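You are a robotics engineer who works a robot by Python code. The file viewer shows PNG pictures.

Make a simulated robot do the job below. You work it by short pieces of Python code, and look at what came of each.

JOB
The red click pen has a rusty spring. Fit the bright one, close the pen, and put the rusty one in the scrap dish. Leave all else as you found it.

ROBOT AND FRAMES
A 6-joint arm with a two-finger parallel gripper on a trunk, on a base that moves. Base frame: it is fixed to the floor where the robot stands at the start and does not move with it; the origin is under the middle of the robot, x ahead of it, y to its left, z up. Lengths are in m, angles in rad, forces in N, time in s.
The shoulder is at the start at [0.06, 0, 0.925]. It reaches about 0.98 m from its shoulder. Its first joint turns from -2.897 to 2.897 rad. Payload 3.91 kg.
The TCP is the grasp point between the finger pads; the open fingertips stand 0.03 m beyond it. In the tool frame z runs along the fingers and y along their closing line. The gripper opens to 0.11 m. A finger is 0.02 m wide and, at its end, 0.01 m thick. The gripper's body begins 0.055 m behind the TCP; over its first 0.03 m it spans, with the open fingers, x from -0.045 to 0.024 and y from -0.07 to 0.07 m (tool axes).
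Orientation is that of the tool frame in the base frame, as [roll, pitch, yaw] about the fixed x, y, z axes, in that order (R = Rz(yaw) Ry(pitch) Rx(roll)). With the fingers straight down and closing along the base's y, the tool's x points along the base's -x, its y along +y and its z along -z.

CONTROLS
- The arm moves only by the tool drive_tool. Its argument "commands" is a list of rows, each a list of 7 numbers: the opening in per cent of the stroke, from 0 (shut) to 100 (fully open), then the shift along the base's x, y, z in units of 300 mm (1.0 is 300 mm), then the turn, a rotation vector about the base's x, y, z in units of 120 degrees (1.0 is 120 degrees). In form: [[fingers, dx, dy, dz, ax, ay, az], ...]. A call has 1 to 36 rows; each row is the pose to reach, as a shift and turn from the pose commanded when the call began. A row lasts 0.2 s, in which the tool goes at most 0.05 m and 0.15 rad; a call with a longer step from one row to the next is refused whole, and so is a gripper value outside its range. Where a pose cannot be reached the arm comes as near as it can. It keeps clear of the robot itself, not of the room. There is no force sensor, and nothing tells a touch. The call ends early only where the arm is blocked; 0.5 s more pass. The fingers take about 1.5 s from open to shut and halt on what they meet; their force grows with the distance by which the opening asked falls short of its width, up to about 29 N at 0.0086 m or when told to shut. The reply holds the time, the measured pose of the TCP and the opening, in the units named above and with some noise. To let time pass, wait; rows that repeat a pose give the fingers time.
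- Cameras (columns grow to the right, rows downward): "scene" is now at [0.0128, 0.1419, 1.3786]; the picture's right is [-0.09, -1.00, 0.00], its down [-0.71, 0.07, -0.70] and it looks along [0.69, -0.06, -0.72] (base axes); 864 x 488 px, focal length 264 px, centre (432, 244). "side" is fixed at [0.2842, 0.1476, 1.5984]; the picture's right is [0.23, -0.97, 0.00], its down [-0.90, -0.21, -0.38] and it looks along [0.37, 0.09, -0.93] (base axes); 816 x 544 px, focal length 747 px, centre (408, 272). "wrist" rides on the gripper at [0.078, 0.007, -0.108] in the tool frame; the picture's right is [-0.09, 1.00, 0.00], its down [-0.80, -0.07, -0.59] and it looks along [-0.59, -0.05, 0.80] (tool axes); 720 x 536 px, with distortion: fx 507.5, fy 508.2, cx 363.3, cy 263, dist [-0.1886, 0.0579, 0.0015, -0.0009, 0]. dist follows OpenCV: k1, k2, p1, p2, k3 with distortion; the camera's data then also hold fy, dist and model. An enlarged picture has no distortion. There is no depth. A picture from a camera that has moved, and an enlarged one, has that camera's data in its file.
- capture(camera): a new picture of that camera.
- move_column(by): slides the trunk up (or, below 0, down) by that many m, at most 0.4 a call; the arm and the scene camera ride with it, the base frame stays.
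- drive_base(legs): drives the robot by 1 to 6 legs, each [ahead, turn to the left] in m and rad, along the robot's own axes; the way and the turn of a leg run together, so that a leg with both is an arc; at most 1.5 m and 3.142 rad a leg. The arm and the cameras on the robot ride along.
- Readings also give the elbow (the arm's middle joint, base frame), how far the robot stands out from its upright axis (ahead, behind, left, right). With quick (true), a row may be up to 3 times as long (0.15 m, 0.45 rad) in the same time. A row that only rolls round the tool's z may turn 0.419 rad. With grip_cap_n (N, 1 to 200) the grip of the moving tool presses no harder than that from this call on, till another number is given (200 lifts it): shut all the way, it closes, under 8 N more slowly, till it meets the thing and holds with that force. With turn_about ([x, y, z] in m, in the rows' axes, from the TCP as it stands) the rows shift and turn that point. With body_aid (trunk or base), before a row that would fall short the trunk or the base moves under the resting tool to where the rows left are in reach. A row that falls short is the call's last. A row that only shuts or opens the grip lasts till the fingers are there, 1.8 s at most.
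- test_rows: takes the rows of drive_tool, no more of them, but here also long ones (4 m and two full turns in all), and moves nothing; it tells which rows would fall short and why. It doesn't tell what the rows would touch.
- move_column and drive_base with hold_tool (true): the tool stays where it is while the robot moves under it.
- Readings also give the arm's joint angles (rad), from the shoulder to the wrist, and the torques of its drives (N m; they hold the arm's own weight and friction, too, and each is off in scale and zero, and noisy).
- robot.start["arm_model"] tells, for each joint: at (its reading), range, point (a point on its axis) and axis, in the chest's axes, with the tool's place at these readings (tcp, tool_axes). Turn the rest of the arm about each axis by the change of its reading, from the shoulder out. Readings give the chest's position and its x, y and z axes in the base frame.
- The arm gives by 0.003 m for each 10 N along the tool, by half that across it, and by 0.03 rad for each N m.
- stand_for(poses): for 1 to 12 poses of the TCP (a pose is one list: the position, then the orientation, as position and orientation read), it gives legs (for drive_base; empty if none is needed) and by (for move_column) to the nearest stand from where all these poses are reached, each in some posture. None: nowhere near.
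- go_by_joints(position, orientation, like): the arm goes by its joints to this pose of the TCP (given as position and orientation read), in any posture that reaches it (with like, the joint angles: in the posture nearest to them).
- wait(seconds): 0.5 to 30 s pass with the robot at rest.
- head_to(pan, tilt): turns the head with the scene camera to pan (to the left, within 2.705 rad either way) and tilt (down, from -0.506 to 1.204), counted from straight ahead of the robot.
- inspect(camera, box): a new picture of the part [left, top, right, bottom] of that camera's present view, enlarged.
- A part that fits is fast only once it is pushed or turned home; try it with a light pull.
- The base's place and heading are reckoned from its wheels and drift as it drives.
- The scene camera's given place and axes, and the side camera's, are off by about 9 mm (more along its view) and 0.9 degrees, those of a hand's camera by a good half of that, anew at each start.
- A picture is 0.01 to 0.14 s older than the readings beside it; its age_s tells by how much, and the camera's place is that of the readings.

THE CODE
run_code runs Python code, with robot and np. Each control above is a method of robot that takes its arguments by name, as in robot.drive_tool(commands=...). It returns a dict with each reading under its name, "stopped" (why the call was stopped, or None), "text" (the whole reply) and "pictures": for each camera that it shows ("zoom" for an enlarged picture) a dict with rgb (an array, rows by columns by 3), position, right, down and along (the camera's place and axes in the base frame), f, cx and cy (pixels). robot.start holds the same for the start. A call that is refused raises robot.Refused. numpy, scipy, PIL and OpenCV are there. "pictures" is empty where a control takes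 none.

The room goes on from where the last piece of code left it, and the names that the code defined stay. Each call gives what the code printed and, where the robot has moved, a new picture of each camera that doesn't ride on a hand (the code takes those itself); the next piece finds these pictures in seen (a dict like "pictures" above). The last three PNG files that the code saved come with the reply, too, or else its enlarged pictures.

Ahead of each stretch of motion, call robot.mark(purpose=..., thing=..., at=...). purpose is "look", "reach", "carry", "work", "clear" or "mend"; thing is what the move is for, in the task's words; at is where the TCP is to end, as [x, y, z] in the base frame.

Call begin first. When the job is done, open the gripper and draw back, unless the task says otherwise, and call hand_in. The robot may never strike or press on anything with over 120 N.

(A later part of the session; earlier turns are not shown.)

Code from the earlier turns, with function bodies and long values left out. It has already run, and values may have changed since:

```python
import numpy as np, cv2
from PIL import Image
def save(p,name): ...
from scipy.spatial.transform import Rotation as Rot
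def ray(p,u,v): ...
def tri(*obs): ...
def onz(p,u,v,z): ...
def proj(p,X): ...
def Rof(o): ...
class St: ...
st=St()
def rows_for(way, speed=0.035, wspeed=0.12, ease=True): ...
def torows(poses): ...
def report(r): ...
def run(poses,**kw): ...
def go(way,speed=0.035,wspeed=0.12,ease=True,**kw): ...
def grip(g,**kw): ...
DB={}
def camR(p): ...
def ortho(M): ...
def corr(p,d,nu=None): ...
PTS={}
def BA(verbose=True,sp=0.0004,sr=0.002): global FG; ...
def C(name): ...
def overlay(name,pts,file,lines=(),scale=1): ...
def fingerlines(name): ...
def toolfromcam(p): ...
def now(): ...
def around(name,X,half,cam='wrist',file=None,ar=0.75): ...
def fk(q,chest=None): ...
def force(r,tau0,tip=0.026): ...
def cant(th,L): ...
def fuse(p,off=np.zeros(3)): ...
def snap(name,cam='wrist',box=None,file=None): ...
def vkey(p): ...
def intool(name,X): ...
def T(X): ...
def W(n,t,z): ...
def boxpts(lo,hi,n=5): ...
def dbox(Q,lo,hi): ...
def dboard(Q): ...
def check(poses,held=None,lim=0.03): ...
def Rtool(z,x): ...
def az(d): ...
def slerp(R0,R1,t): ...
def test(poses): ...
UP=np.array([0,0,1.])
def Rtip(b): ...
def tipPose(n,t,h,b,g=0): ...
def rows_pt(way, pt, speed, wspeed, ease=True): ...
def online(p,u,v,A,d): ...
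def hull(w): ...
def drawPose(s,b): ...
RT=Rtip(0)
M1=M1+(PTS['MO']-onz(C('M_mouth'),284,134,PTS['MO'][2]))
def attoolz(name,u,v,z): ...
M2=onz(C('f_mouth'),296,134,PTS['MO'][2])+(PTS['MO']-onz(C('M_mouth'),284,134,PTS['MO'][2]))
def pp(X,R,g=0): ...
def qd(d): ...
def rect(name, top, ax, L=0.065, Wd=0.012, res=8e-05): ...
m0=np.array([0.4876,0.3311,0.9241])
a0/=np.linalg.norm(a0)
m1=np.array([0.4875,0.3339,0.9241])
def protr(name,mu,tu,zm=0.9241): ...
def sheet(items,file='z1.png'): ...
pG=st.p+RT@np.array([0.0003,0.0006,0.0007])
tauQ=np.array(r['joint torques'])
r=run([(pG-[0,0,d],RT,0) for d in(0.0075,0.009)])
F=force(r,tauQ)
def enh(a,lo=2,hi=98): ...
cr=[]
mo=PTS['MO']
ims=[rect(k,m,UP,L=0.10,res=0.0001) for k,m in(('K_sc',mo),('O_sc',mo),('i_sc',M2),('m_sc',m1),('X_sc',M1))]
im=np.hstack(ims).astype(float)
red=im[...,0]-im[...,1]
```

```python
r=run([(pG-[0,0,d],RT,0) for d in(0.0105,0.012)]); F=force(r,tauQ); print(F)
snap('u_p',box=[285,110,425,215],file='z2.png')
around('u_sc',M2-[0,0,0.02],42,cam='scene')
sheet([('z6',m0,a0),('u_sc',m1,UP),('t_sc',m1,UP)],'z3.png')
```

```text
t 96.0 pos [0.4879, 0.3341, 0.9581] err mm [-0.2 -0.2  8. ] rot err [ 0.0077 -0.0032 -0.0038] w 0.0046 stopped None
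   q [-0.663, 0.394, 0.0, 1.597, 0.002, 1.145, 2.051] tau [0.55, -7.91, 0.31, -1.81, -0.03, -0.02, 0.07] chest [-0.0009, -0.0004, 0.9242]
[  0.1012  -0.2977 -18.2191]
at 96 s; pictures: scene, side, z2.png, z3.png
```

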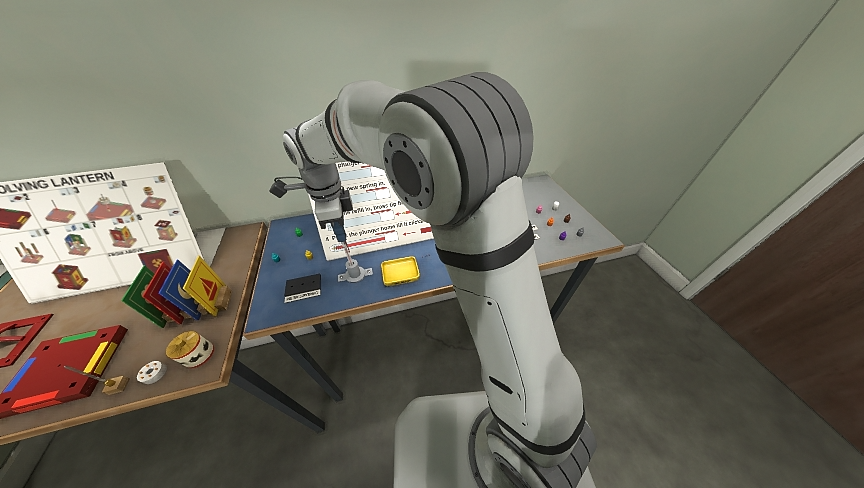

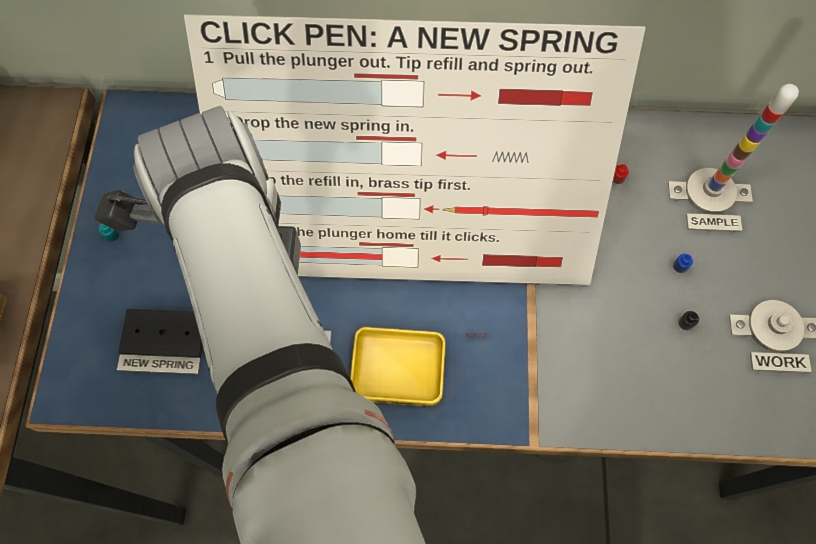

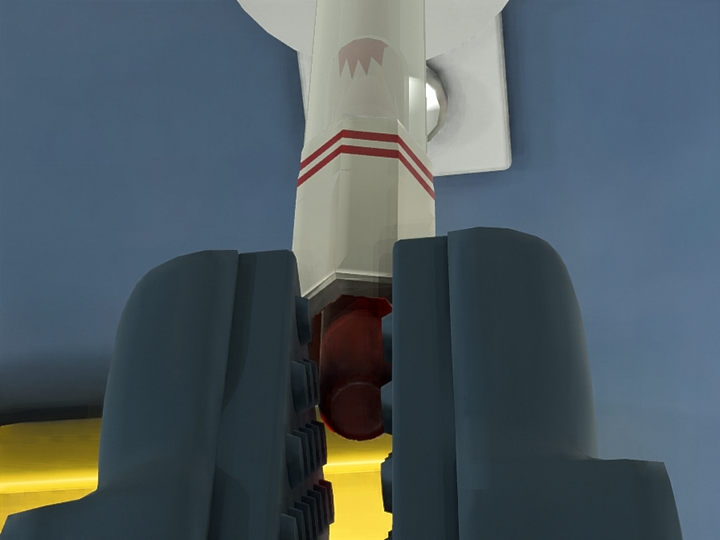

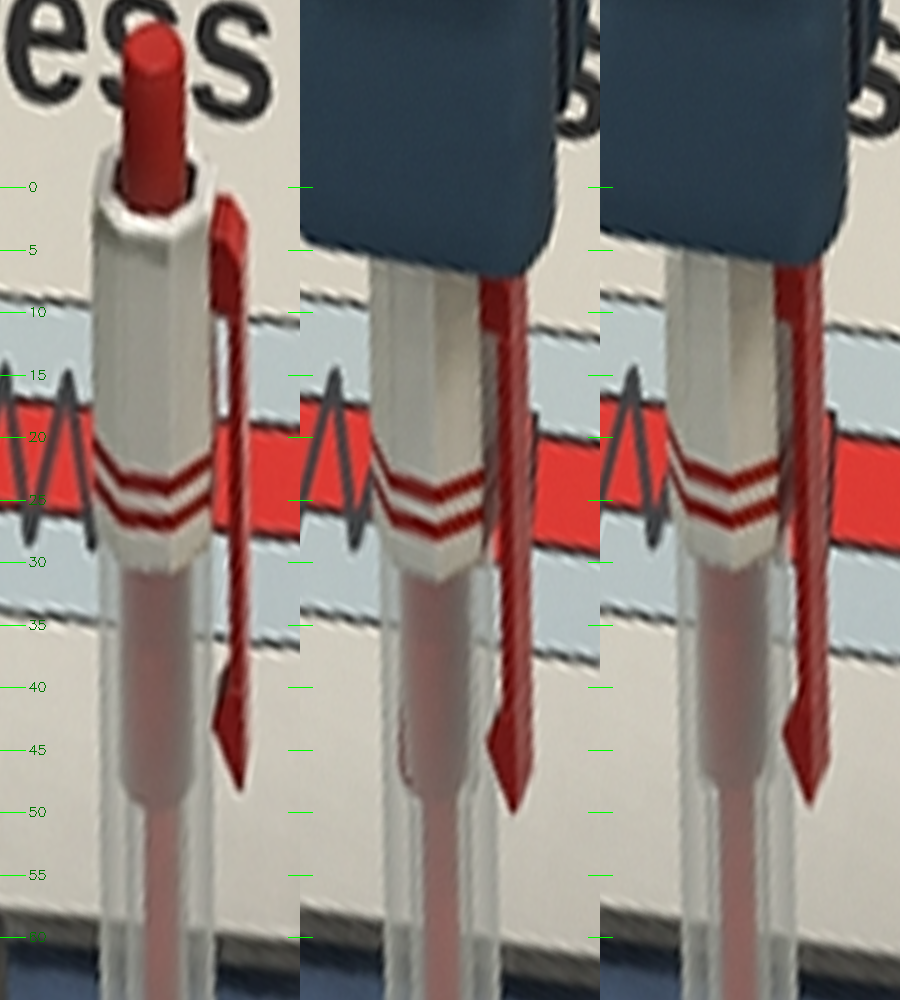

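```python
r=run([(pG-[0,0,d],RT,0) for d in(0.0135,0.015)]); F=force(r,tauQ); print(F)
snap('v_p',box=[285,110,425,215],file='z2.png')
around('v_sc',M2-[0,0,0.02],42,cam='scene')
sheet([('z6',m0,a0),('v_sc',m1,UP),('u_sc',m1,UP)],'z3.png')
```

```text
t 96.7 pos [0.4883, 0.3342, 0.958] err mm [ 0.2 -0.1 10.9] rot err [ 0.0065 -0.0075 -0.0008] w 0.0047 stopped None
   q [-0.663, 0.396, 0.0, 1.595, 0.002, 1.143, 2.049] tau [1.22, -5.49, -0.02, -0.6, 0.15, 0.06, 0.0] chest [-0.0012, -0.0007, 0.9242]
[ -0.4738   0.0658 -21.9236]
at 97 s; pictures: scene, side, z2.png, z3.png
```

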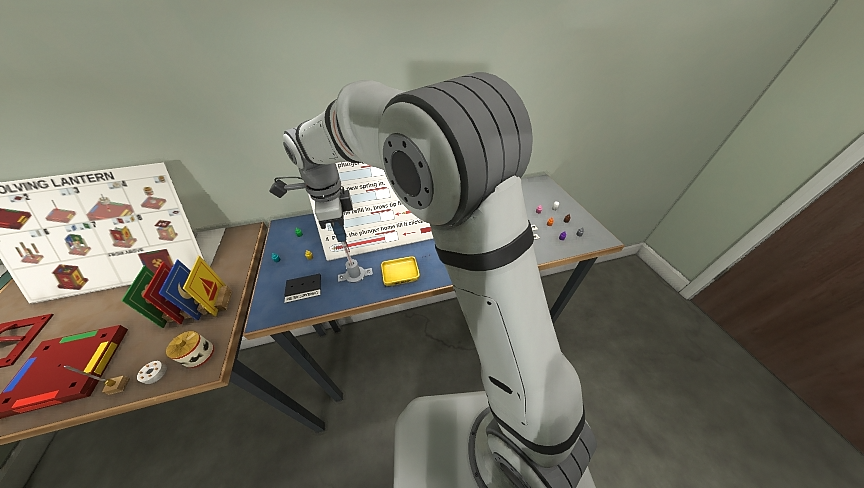

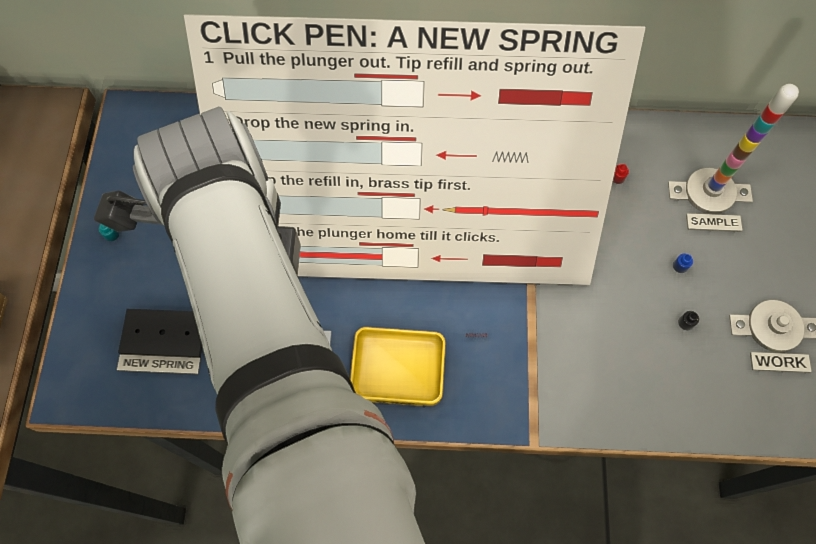

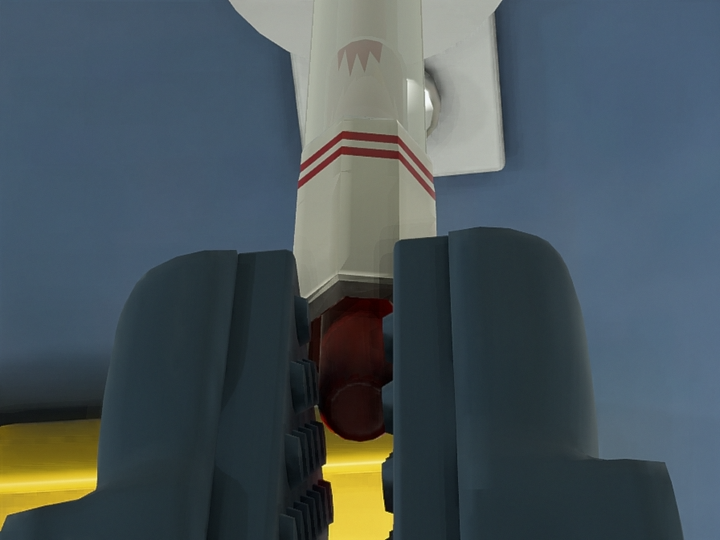

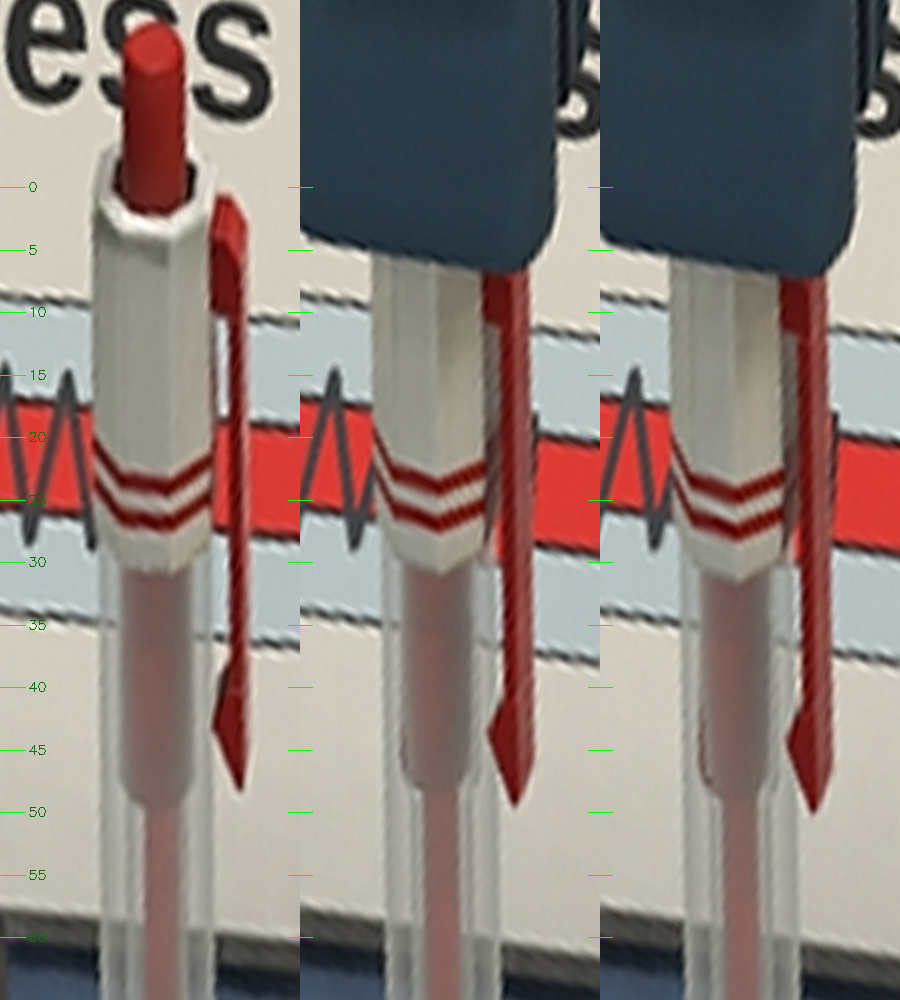

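```python
robot.mark(purpose='work',thing='plunger: check it with a light pull',at=list(pG+[0,0,0.008]))
r=run([(pG+[0,0,d],RT,0) for d in(-0.009,-0.003,0.002,0.006,0.008)]); F=force(r,tauQ); print(F)
snap('w_p',box=[285,110,425,215],file='z2.png')
around('w_sc',M2-[0,0,0.02],42,cam='scene',file='z1.png')
sheet([('z6',m0,a0),('w_sc',m1,UP),('w_sc',m1+[0,0,0.008],UP)],'z3.png')
```

```text
t 98.1 pos [0.4881, 0.3352, 0.9709] err mm [-0.   0.9  0.8] rot err [ 0.0023 -0.0012 -0.0018] w 0.0047 stopped None
   q [-0.665, 0.389, 0.0, 1.567, 0.002, 1.183, 2.051] tau [1.09, -17.99, 0.05, -8.86, 0.04, 0.08, 0.05] chest [-0.0001, 0.0008, 0.9248]
[-0.37   -0.4591  1.3312]
at 98 s; pictures: scene, side, z2.png, z1.png, z3.png
```

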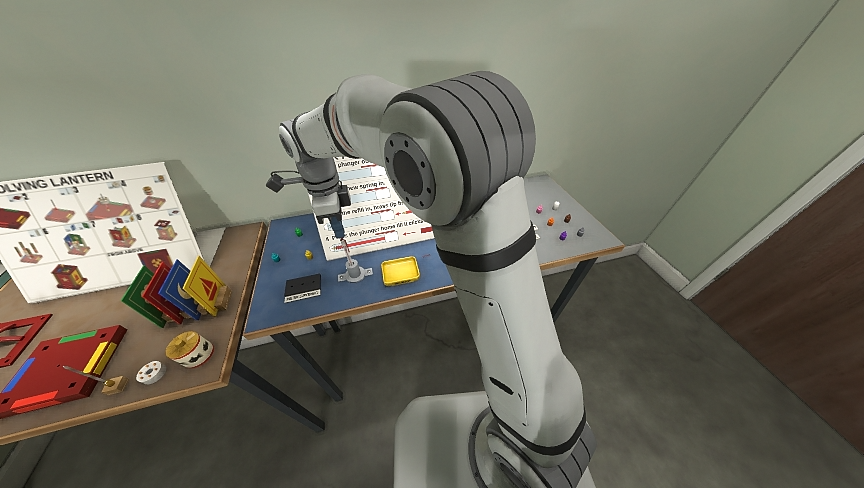

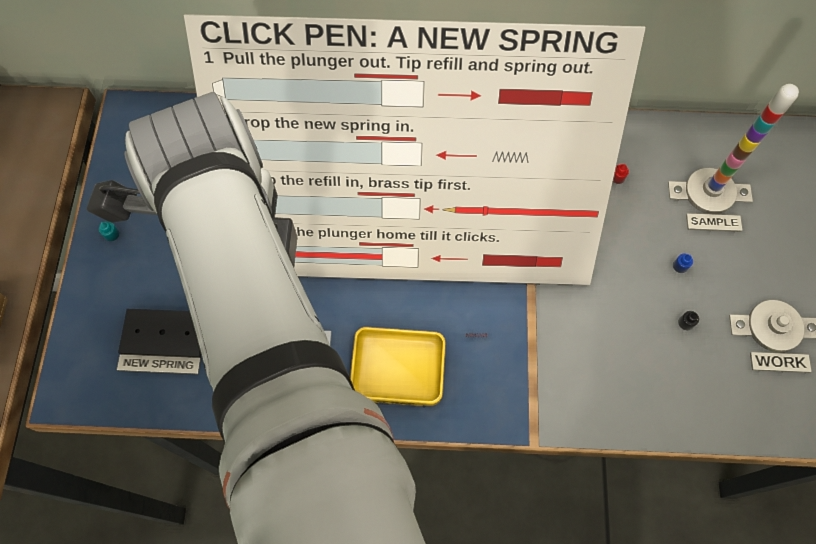

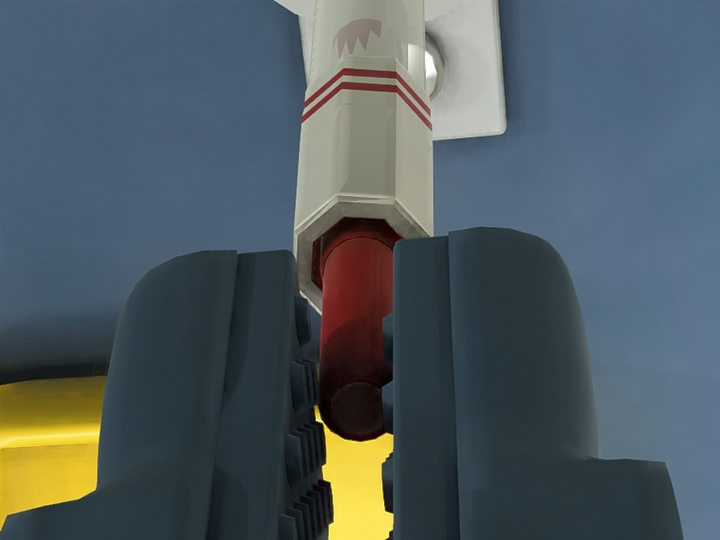

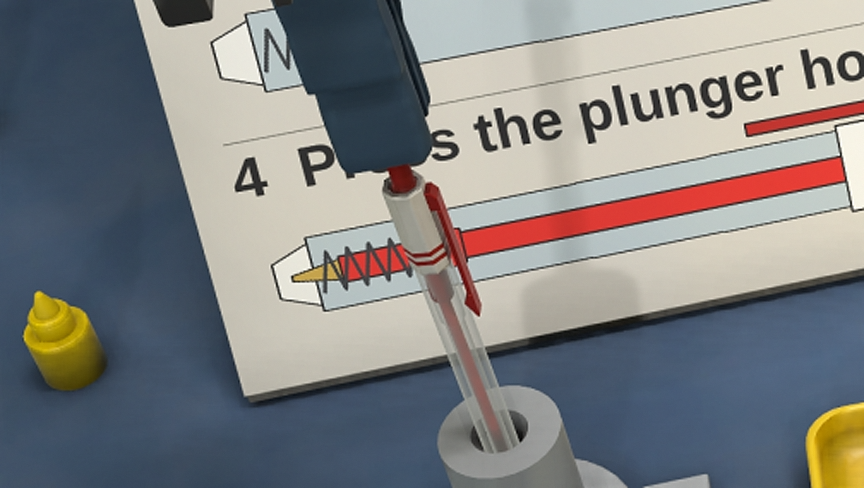

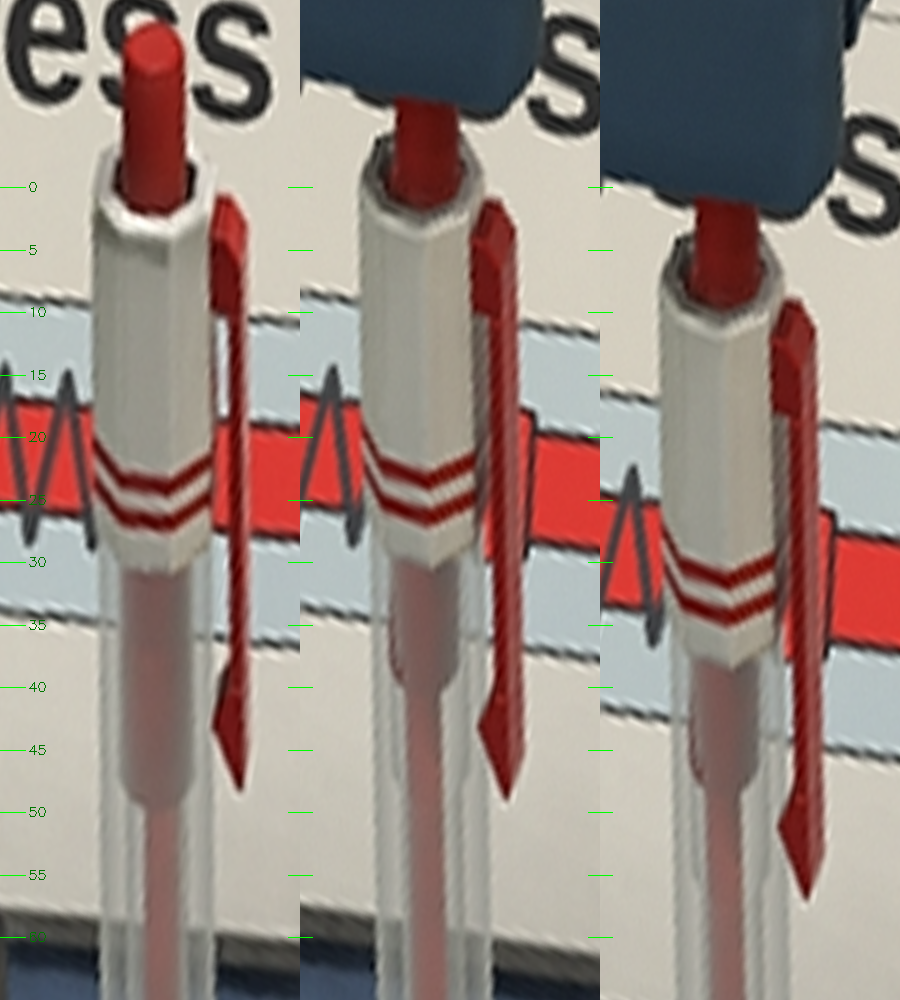

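```python
Xr,e=tri((C('f_mouth'),436,414),(C('c_s'),357.5,75)); print('new spring top',Xr,e)
pq=DB['Q_sc2']; Mq=pq['tp']+pq['tR']@np.array([0.0345,-0.0003,0.0231]); Nq=pq['tp']+pq['tR']@np.array([-0.1003,-0.0016,0.0212]); ax_=(Nq-Mq)/np.linalg.norm(Nq-Mq)
for nm,uv in dict(springtop=(411,203),springbot=(446,292),nose=(455,326)).items(): print(nm,online(C('Q_sc2'),*uv,Mq,ax_))
print('mouth above new spring top',0.9238-Xr[2])
a=DB['Q_sc2']['rgb'][150:350,350:520]; Image.fromarray(cv2.resize(enh(a),None,fx=4,fy=4,interpolation=cv2.INTER_CUBIC)).save('z1.png')
a=DB['c_s']['rgb'][30:140,300:420].astype(float); mu=np.median(a[30:70,40:80].reshape(-1,3),0); b1=cv2.resize(np.clip((a-mu)*7+128,0,255).astype(np.uint8),None,fx=5,fy=5,interpolation=cv2.INTER_CUBIC)
Image.fromarray(b1).save('z2.png')
p=around('w_h',np.array([0.487,0.3343,0.826]),28); a=p['rgb'].astype(float); mu=np.median(a[230:310,320:400].reshape(-1,3),0); Image.fromarray(np.clip((a-mu)*6+128,0,255).astype(np.uint8)).save('z3.png')
print(proj(C('w_h'),Xr))
```

```text
new spring top [0.4877 0.3339 0.8195] [0.0001, 0.0001]
springtop (np.float64(0.10507275337980444), np.float64(7.175160779748118e-06))
springbot (np.float64(0.12658289992250407), np.float64(0.00040182359589124644))
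nose (np.float64(0.13472512977501658), np.float64(9.342116394136545e-05))
mouth above new spring top 0.1042711363553932
[378.3762 214.2416]
at 98 s; pictures: z1.png, z2.png, z3.png
```

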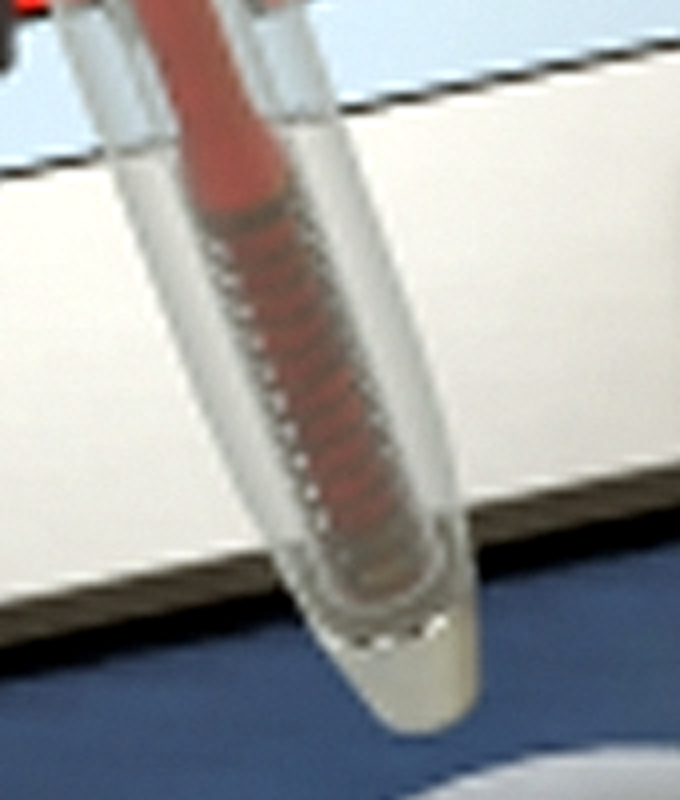

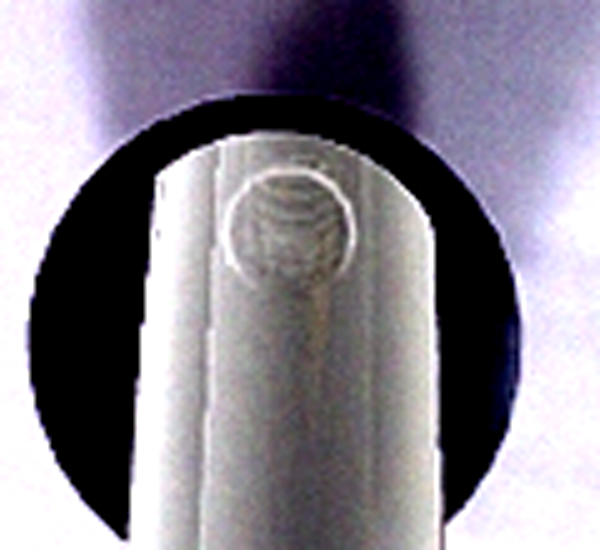

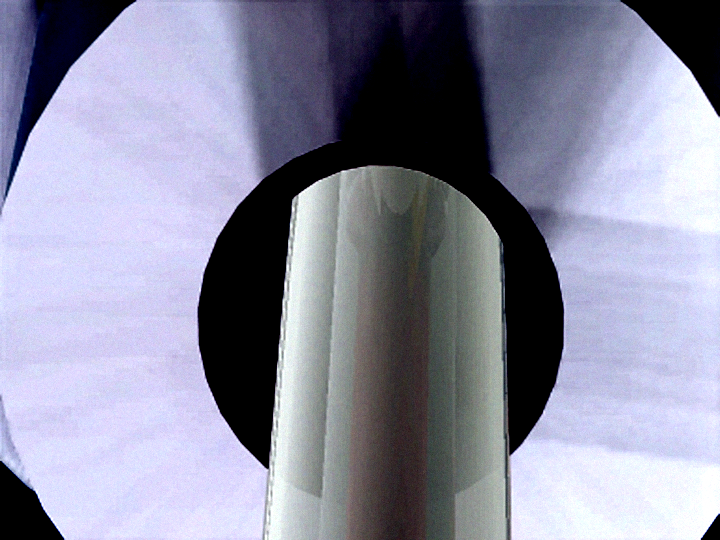

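```python
pC=pG+[0,0,0.051]
robot.mark(purpose='mend',thing='plunger: lift it clear to press it home again',at=list(pC))
r=go([(pC,RT,0)],speed=0.012)
snap('x_p',box=[285,75,435,215],file='z1.png')
snap('x_p2',box=[300,80,420,170],file='z3.png')
around('x_sc',M2+[0,0,0.005],40,cam='scene',file='z2.png')
```

```text
t 99.7 pos [0.4887, 0.3348, 1.0135] err mm [0.6 0.5 0.4] rot err [ 0.0023 -0.0012 -0.0028] w 0.0046 stopped None
   q [-0.663, 0.365, 0.0, 1.489, 0.002, 1.288, 2.051] tau [0.6, -17.36, 0.15, -8.56, 0.07, 0.03, 0.07] chest [-0.0001, 0.0008, 0.9248]
at 100 s; pictures: scene, side, z1.png, z3.png, z2.png
```

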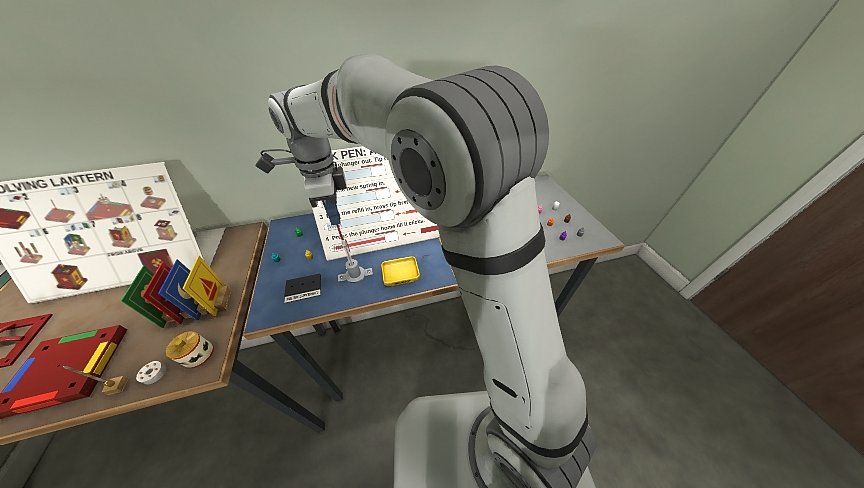

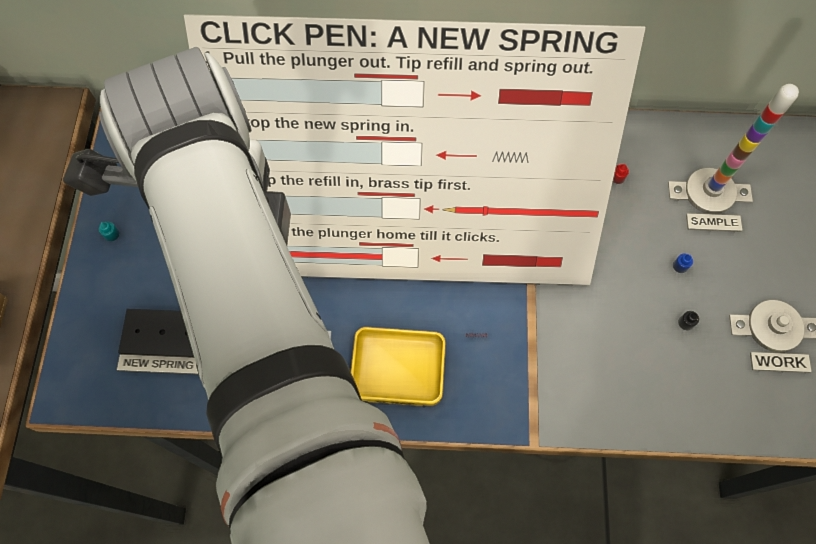

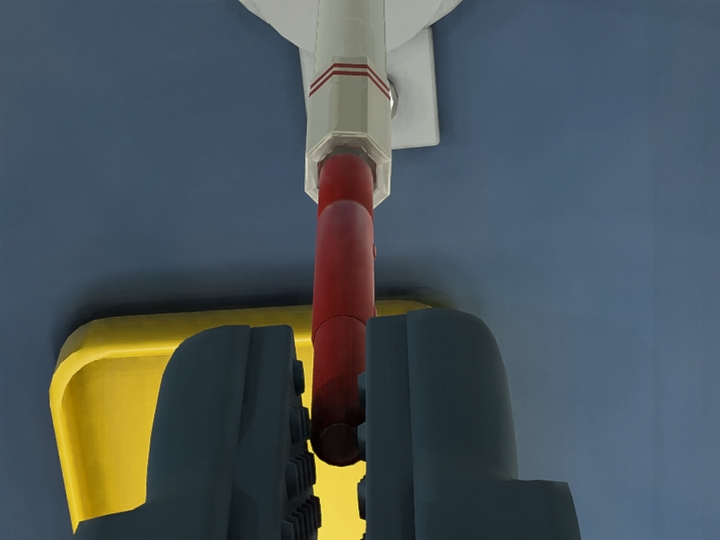

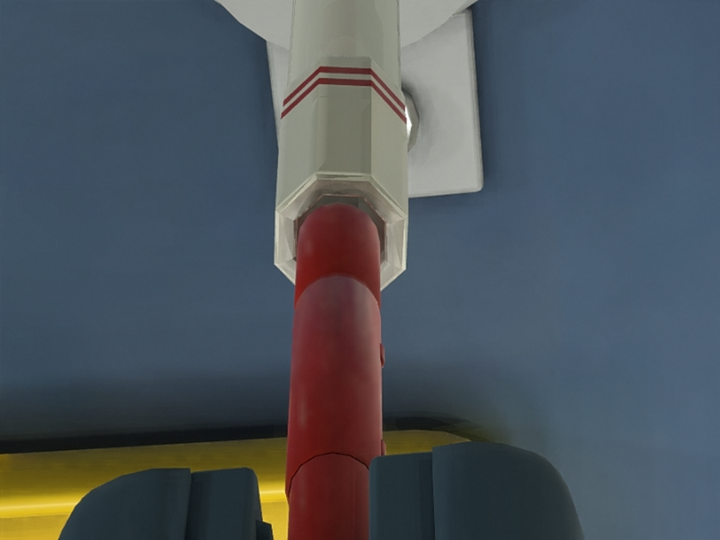

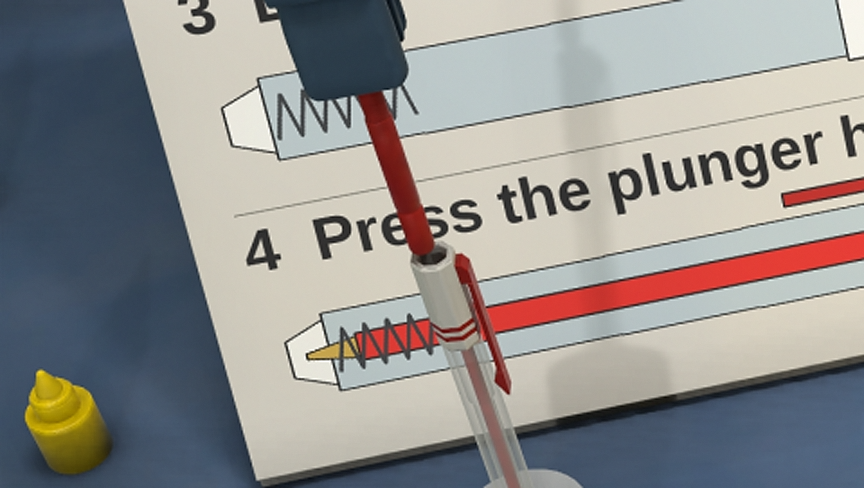

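```python
Xm,e=tri((C('x_p2'),341,239.5),(C('x_sc'),433,256)); Xs,e2=tri((C('x_p2'),338,236),(C('x_sc'),423,245))
print('mouth',Xm,e,intool('x_p2',Xm)); print('nose',Xs,e2,intool('x_p2',Xs)); print('d',Xm-Xs)
nT=attoolz('x_p2',338,236,0.0838); tT=attoolz('x_p',339,441,0.026); print(nT,tT,attoolz('x_p2',341,239.5,0.089))
around('x_sc3',np.array([0.487,0.334,0.87]),42,cam='scene',file='z1.png')
around('x_h',np.array([0.487,0.3343,0.832]),40,file='z2.png')
print(Rot.from_matrix(DB['x_p']['tR']@RT.T).as_rotvec())
```

```text
mouth [0.4882 0.334  0.9238] [0.0002, 0.0002] [-0.0008 -0.0001  0.0894]
nose [0.488  0.3355 0.9275] [0.0, 0.0] [ 0.0007 -0.      0.0857]
d [ 0.0002 -0.0015 -0.0037]
[0.0013 0.0001 0.0838] [ 0.0007 -0.0001  0.026 ] [-0.0009  0.      0.089 ]
[ 0.0023  0.0003 -0.0017]
at 100 s; pictures: z1.png, z2.png
```

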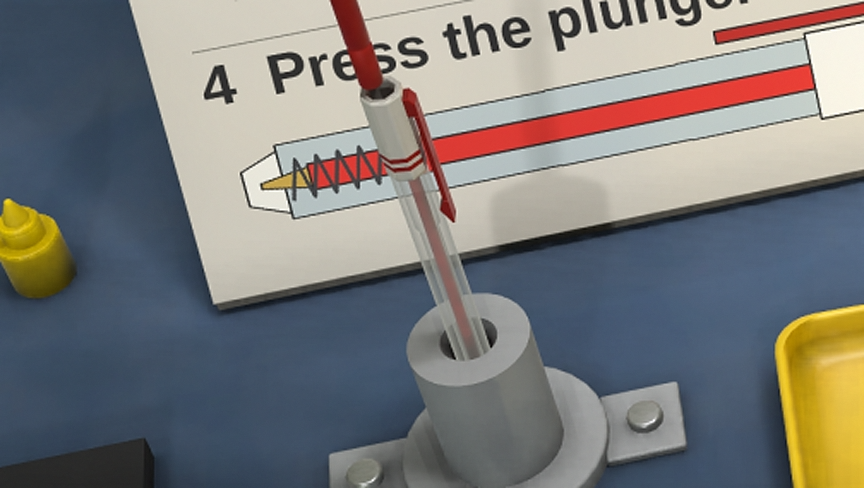

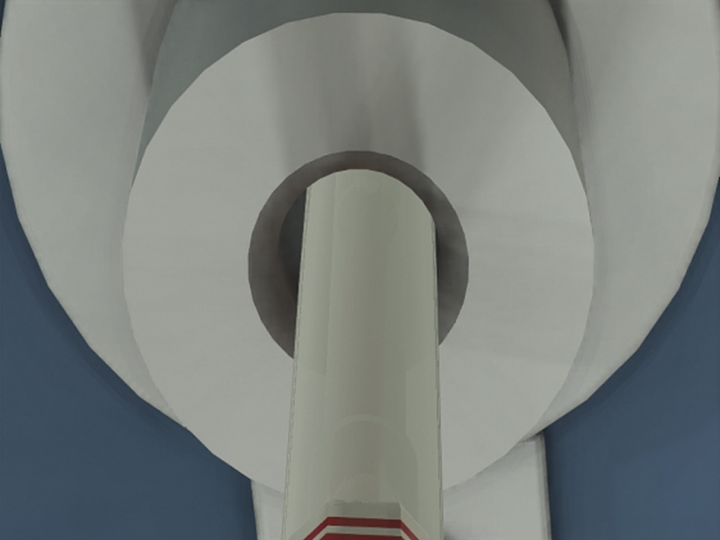

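```python
nT=np.array([0.001,0.0001,0.0845]); n0=st.p+st.R@nT
R3=Rot.from_rotvec([np.radians(0.3),np.radians(0.3),0]).as_matrix()@RT
def nd(d): return (n0+np.array([0.0002,-0.0017,0])+np.array([-0.0003,0.0006,0])*np.clip((d-0.004)/0.046,0,1)-[0,0,d]-R3@nT,R3,0)
tauQ=np.array(r['joint torques'])
robot.mark(purpose='work',thing='plunger: press it home till it clicks',at=list(nd(0.0595)[0]))
r=run([nd(d) for d in(0.0005,0.003,0.008,0.016,0.026,0.036,0.044,0.049,0.052,0.055,0.0575,0.0595)]); F=force(r,tauQ); print(F)
snap('y_p',box=[285,110,425,215],file='z2.png')
around('y_sc',M2-[0,0,0.02],42,cam='scene')
sheet([('z6',m0,a0),('y_sc',m1,UP),('v_sc',m1,UP)],'z3.png')
```

```text
t 102.3 pos [0.4868, 0.3327, 0.9571] err mm [-1.7 -0.1  3.5] rot err [ 0.0029 -0.     -0.0038] w 0.0046 stopped None
   q [-0.658, 0.396, 0.0, 1.595, 0.007, 1.148, 2.042] tau [0.35, -14.66, 0.18, -5.24, 0.03, -0.01, 0.1] chest [-0.0004, 0.0006, 0.925]
[ 0.0592 -0.0544 -7.4718]
at 102 s; pictures: scene, side, z2.png, z3.png
```

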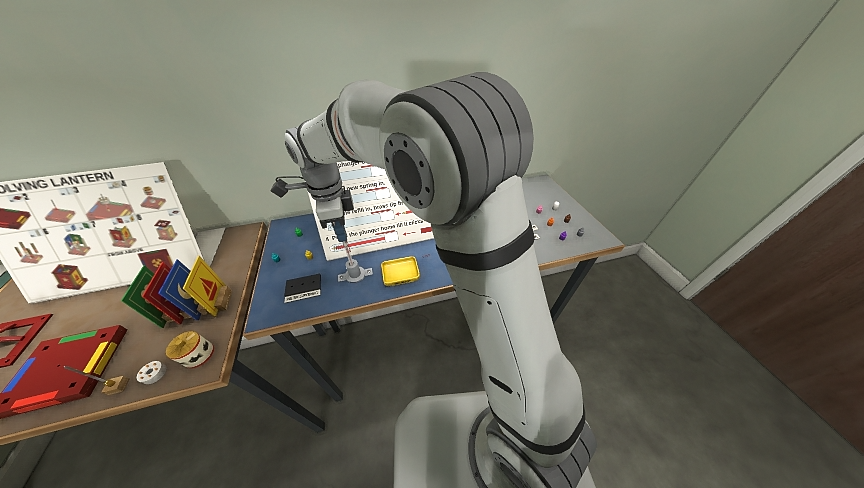

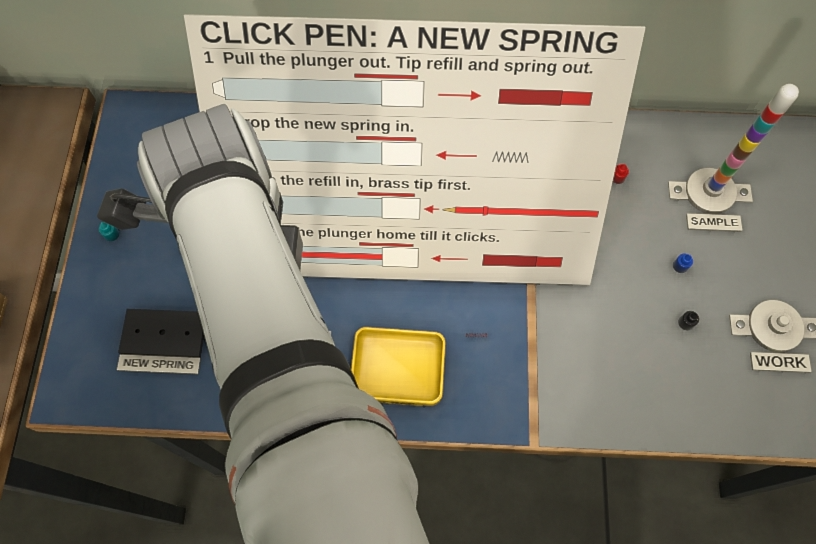

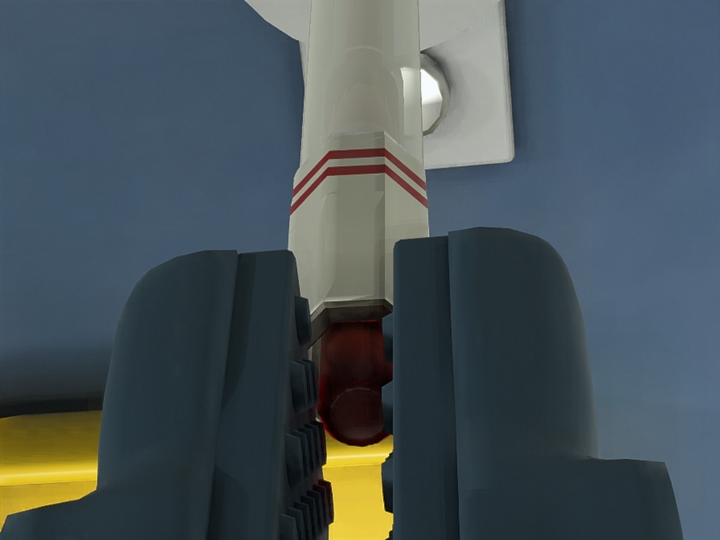

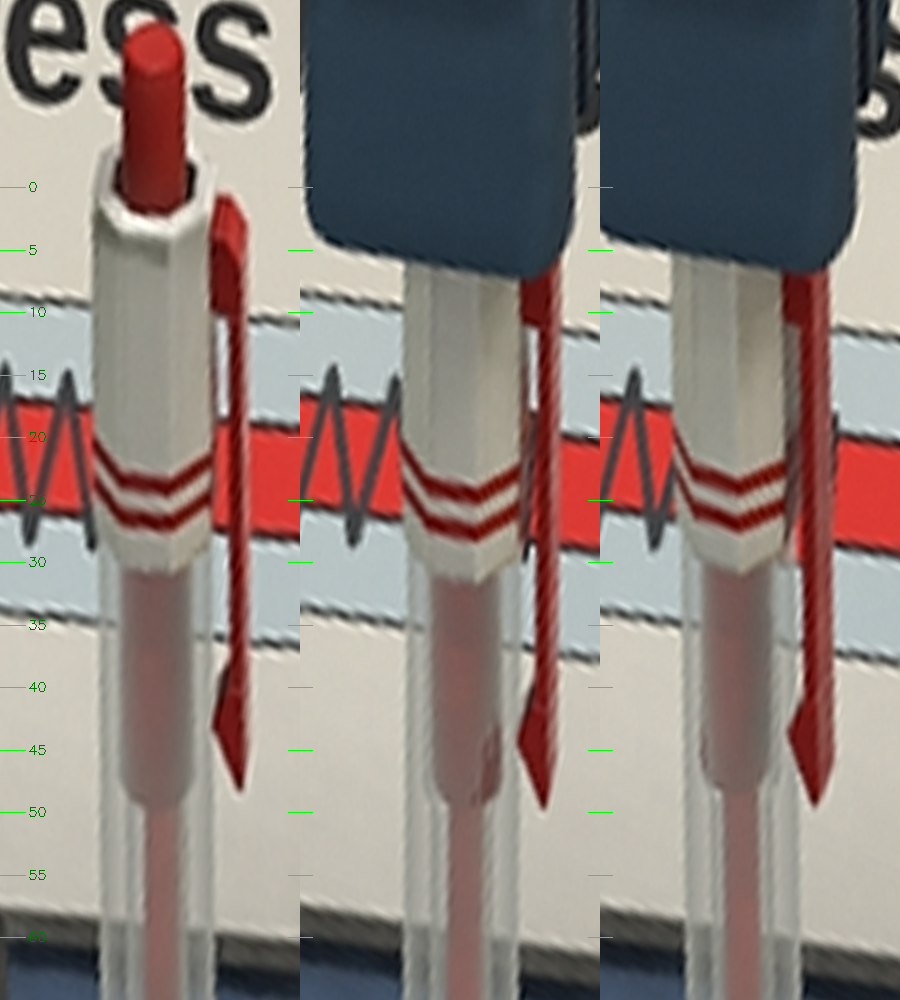

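```python
def wr(name,ringy,cx):
    a=DB[name]['rgb']; y0=ringy-150; pad=np.zeros((200,a.shape[1],3),np.uint8); a=np.vstack([pad,a])[y0+200:y0+200+200,cx-75:cx+75].astype(float)
    mu=np.median(a[50:100,50:100].reshape(-1,3),0)
    return cv2.resize(np.clip((a-mu)*6+128,0,255).astype(np.uint8),None,fx=2,fy=2,interpolation=cv2.INTER_CUBIC)
im=np.hstack([wr('G_pen',161,362),wr('q_p',125,380),wr('p_p',178,370),wr('v_p',151,368),wr('y_p',170,360)])
Image.fromarray(im).save('z1.png')
```

```text
at 102 s; pictures: z1.png
```

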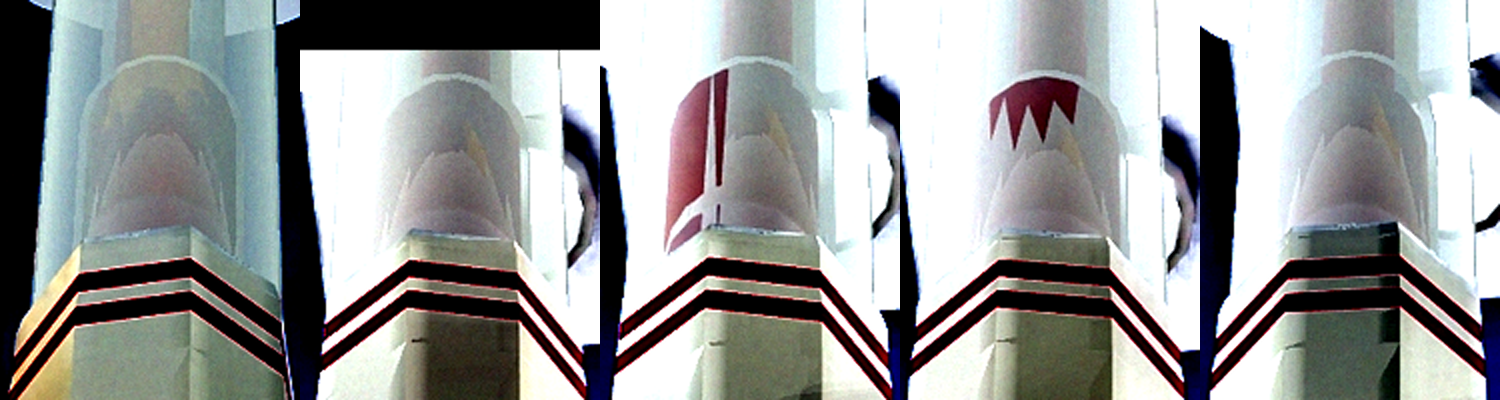

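```python
r=run([nd(d) for d in(0.061,0.0625)]); F=force(r,tauQ); print(F)
snap('z_p',box=[285,110,425,215]); around('z_sc',M2-[0,0,0.02],42,cam='scene')
robot.mark(purpose='work',thing='plunger: check it with a light pull',at=list(nd(0.045)[0]))
r=run([nd(d) for d in(0.058,0.053,0.049,0.046,0.045)]); F=force(r,tauQ); print(F)
snap('aa_p',box=[285,110,425,215],file='z2.png')
around('aa_sc',M2-[0,0,0.02],42,cam='scene')
sheet([('z6',m0,a0),('z_sc',m1,UP),('aa_sc',m1,UP)],'z3.png')
```

```text
t 102.9 pos [0.4865, 0.3326, 0.9571] err mm [-2.  -0.2  6.5] rot err [ 0.0011 -0.0067 -0.0038] w 0.0046 stopped None
   q [-0.66, 0.396, 0.0, 1.597, 0.007, 1.145, 2.044] tau [0.71, -9.96, 0.1, -2.93, 0.03, -0.08, 0.06] chest [0.0006, -0.0003, 0.9249]
[  0.3992   0.175  -15.1485]
t 104.1 pos [0.4878, 0.3339, 0.9691] err mm [-0.7  1.2  1. ] rot err [-0.0008 -0.0018 -0.0048] w 0.0046 stopped None
   q [-0.66, 0.391, 0.0, 1.574, 0.007, 1.178, 2.044] tau [0.84, -18.16, 0.24, -8.41, 0.11, 0.07, 0.02] chest [0.0004, 0.0007, 0.9236]
[-0.2621 -0.0519  0.5243]
at 104 s; pictures: scene, side, z2.png, z3.png
```

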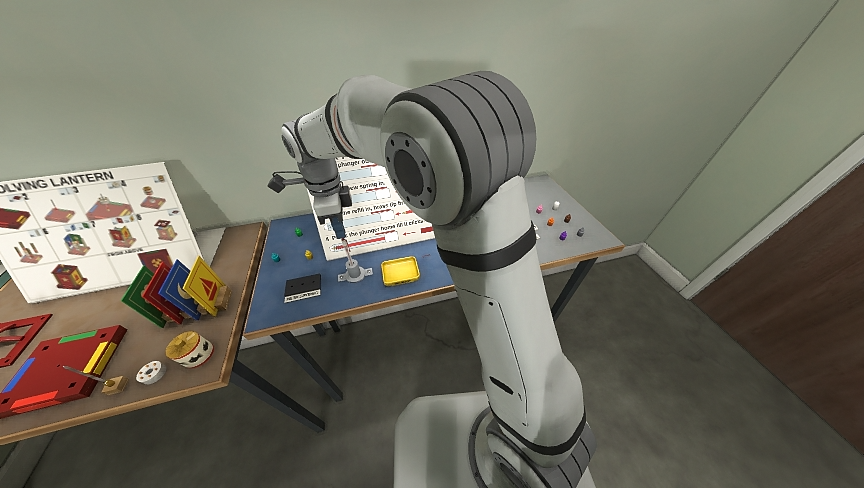

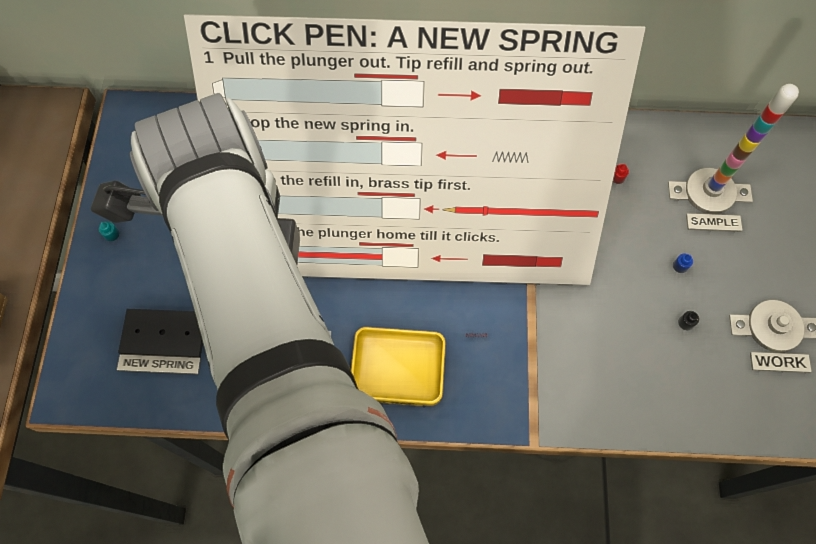

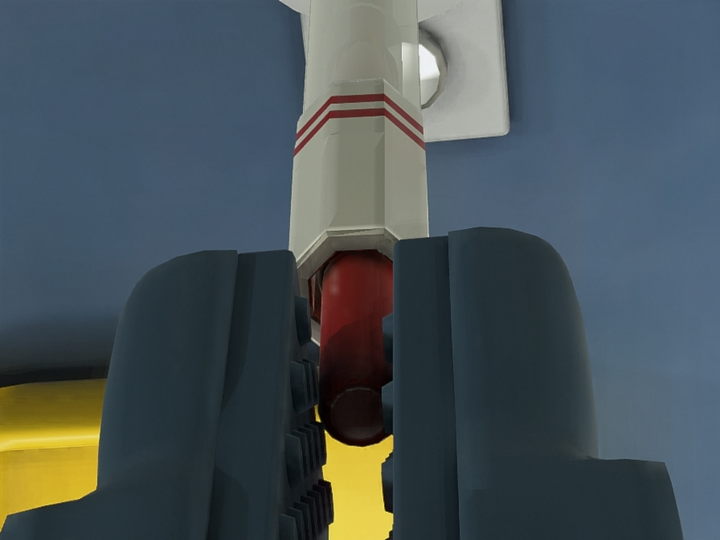

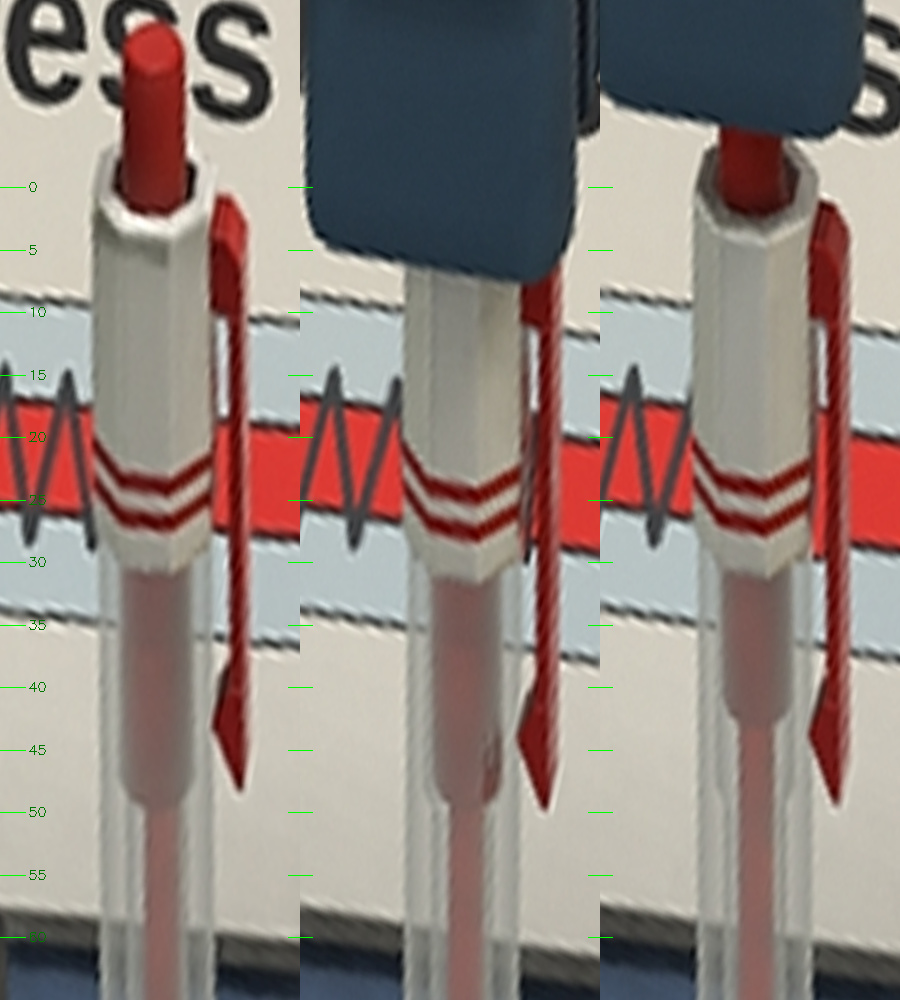

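```python
items=[('K_sc2',PTS['MO']),('K_sc',PTS['MO']),('O_sc',PTS['MO']),('i_sc',M2),('l_sc',M2),('m_sc',m1),('x_sc',np.array([0.4882,0.334,0.9241])),('x_sc3',np.array([0.4882,0.334,0.9241]))]
ims=[]
for k,m in items:
    a=rect(k,m,UP,L=0.05,Wd=0.005,res=0.00006)[int(0.035/0.00006):].astype(float)
    ims.append(np.clip((a-70)*2.4,0,255).astype(np.uint8))
Image.fromarray(np.hstack(ims)).save('z1.png')
a=DB['O_pen']['rgb'][230:540,290:450]; b=DB['i_w']['rgb'][330:540,280:450]
a=cv2.resize(enh(a),None,fx=2.4,fy=2.4,interpolation=cv2.INTER_CUBIC); b=cv2.resize(enh(b),(int(170*744/210),744),interpolation=cv2.INTER_CUBIC)
Image.fromarray(np.hstack([a[:744],b])).save('z2.png')
p=around('aa_h',np.array([0.487,0.3343,0.826]),28); a=p['rgb'].astype(float); mu=np.median(a[230:310,320:400].reshape(-1,3),0); Image.fromarray(np.clip((a-mu)*8+128,0,255).astype(np.uint8)).save('z3.png')
```

```text
at 104 s; pictures: z1.png, z2.png, z3.png
```

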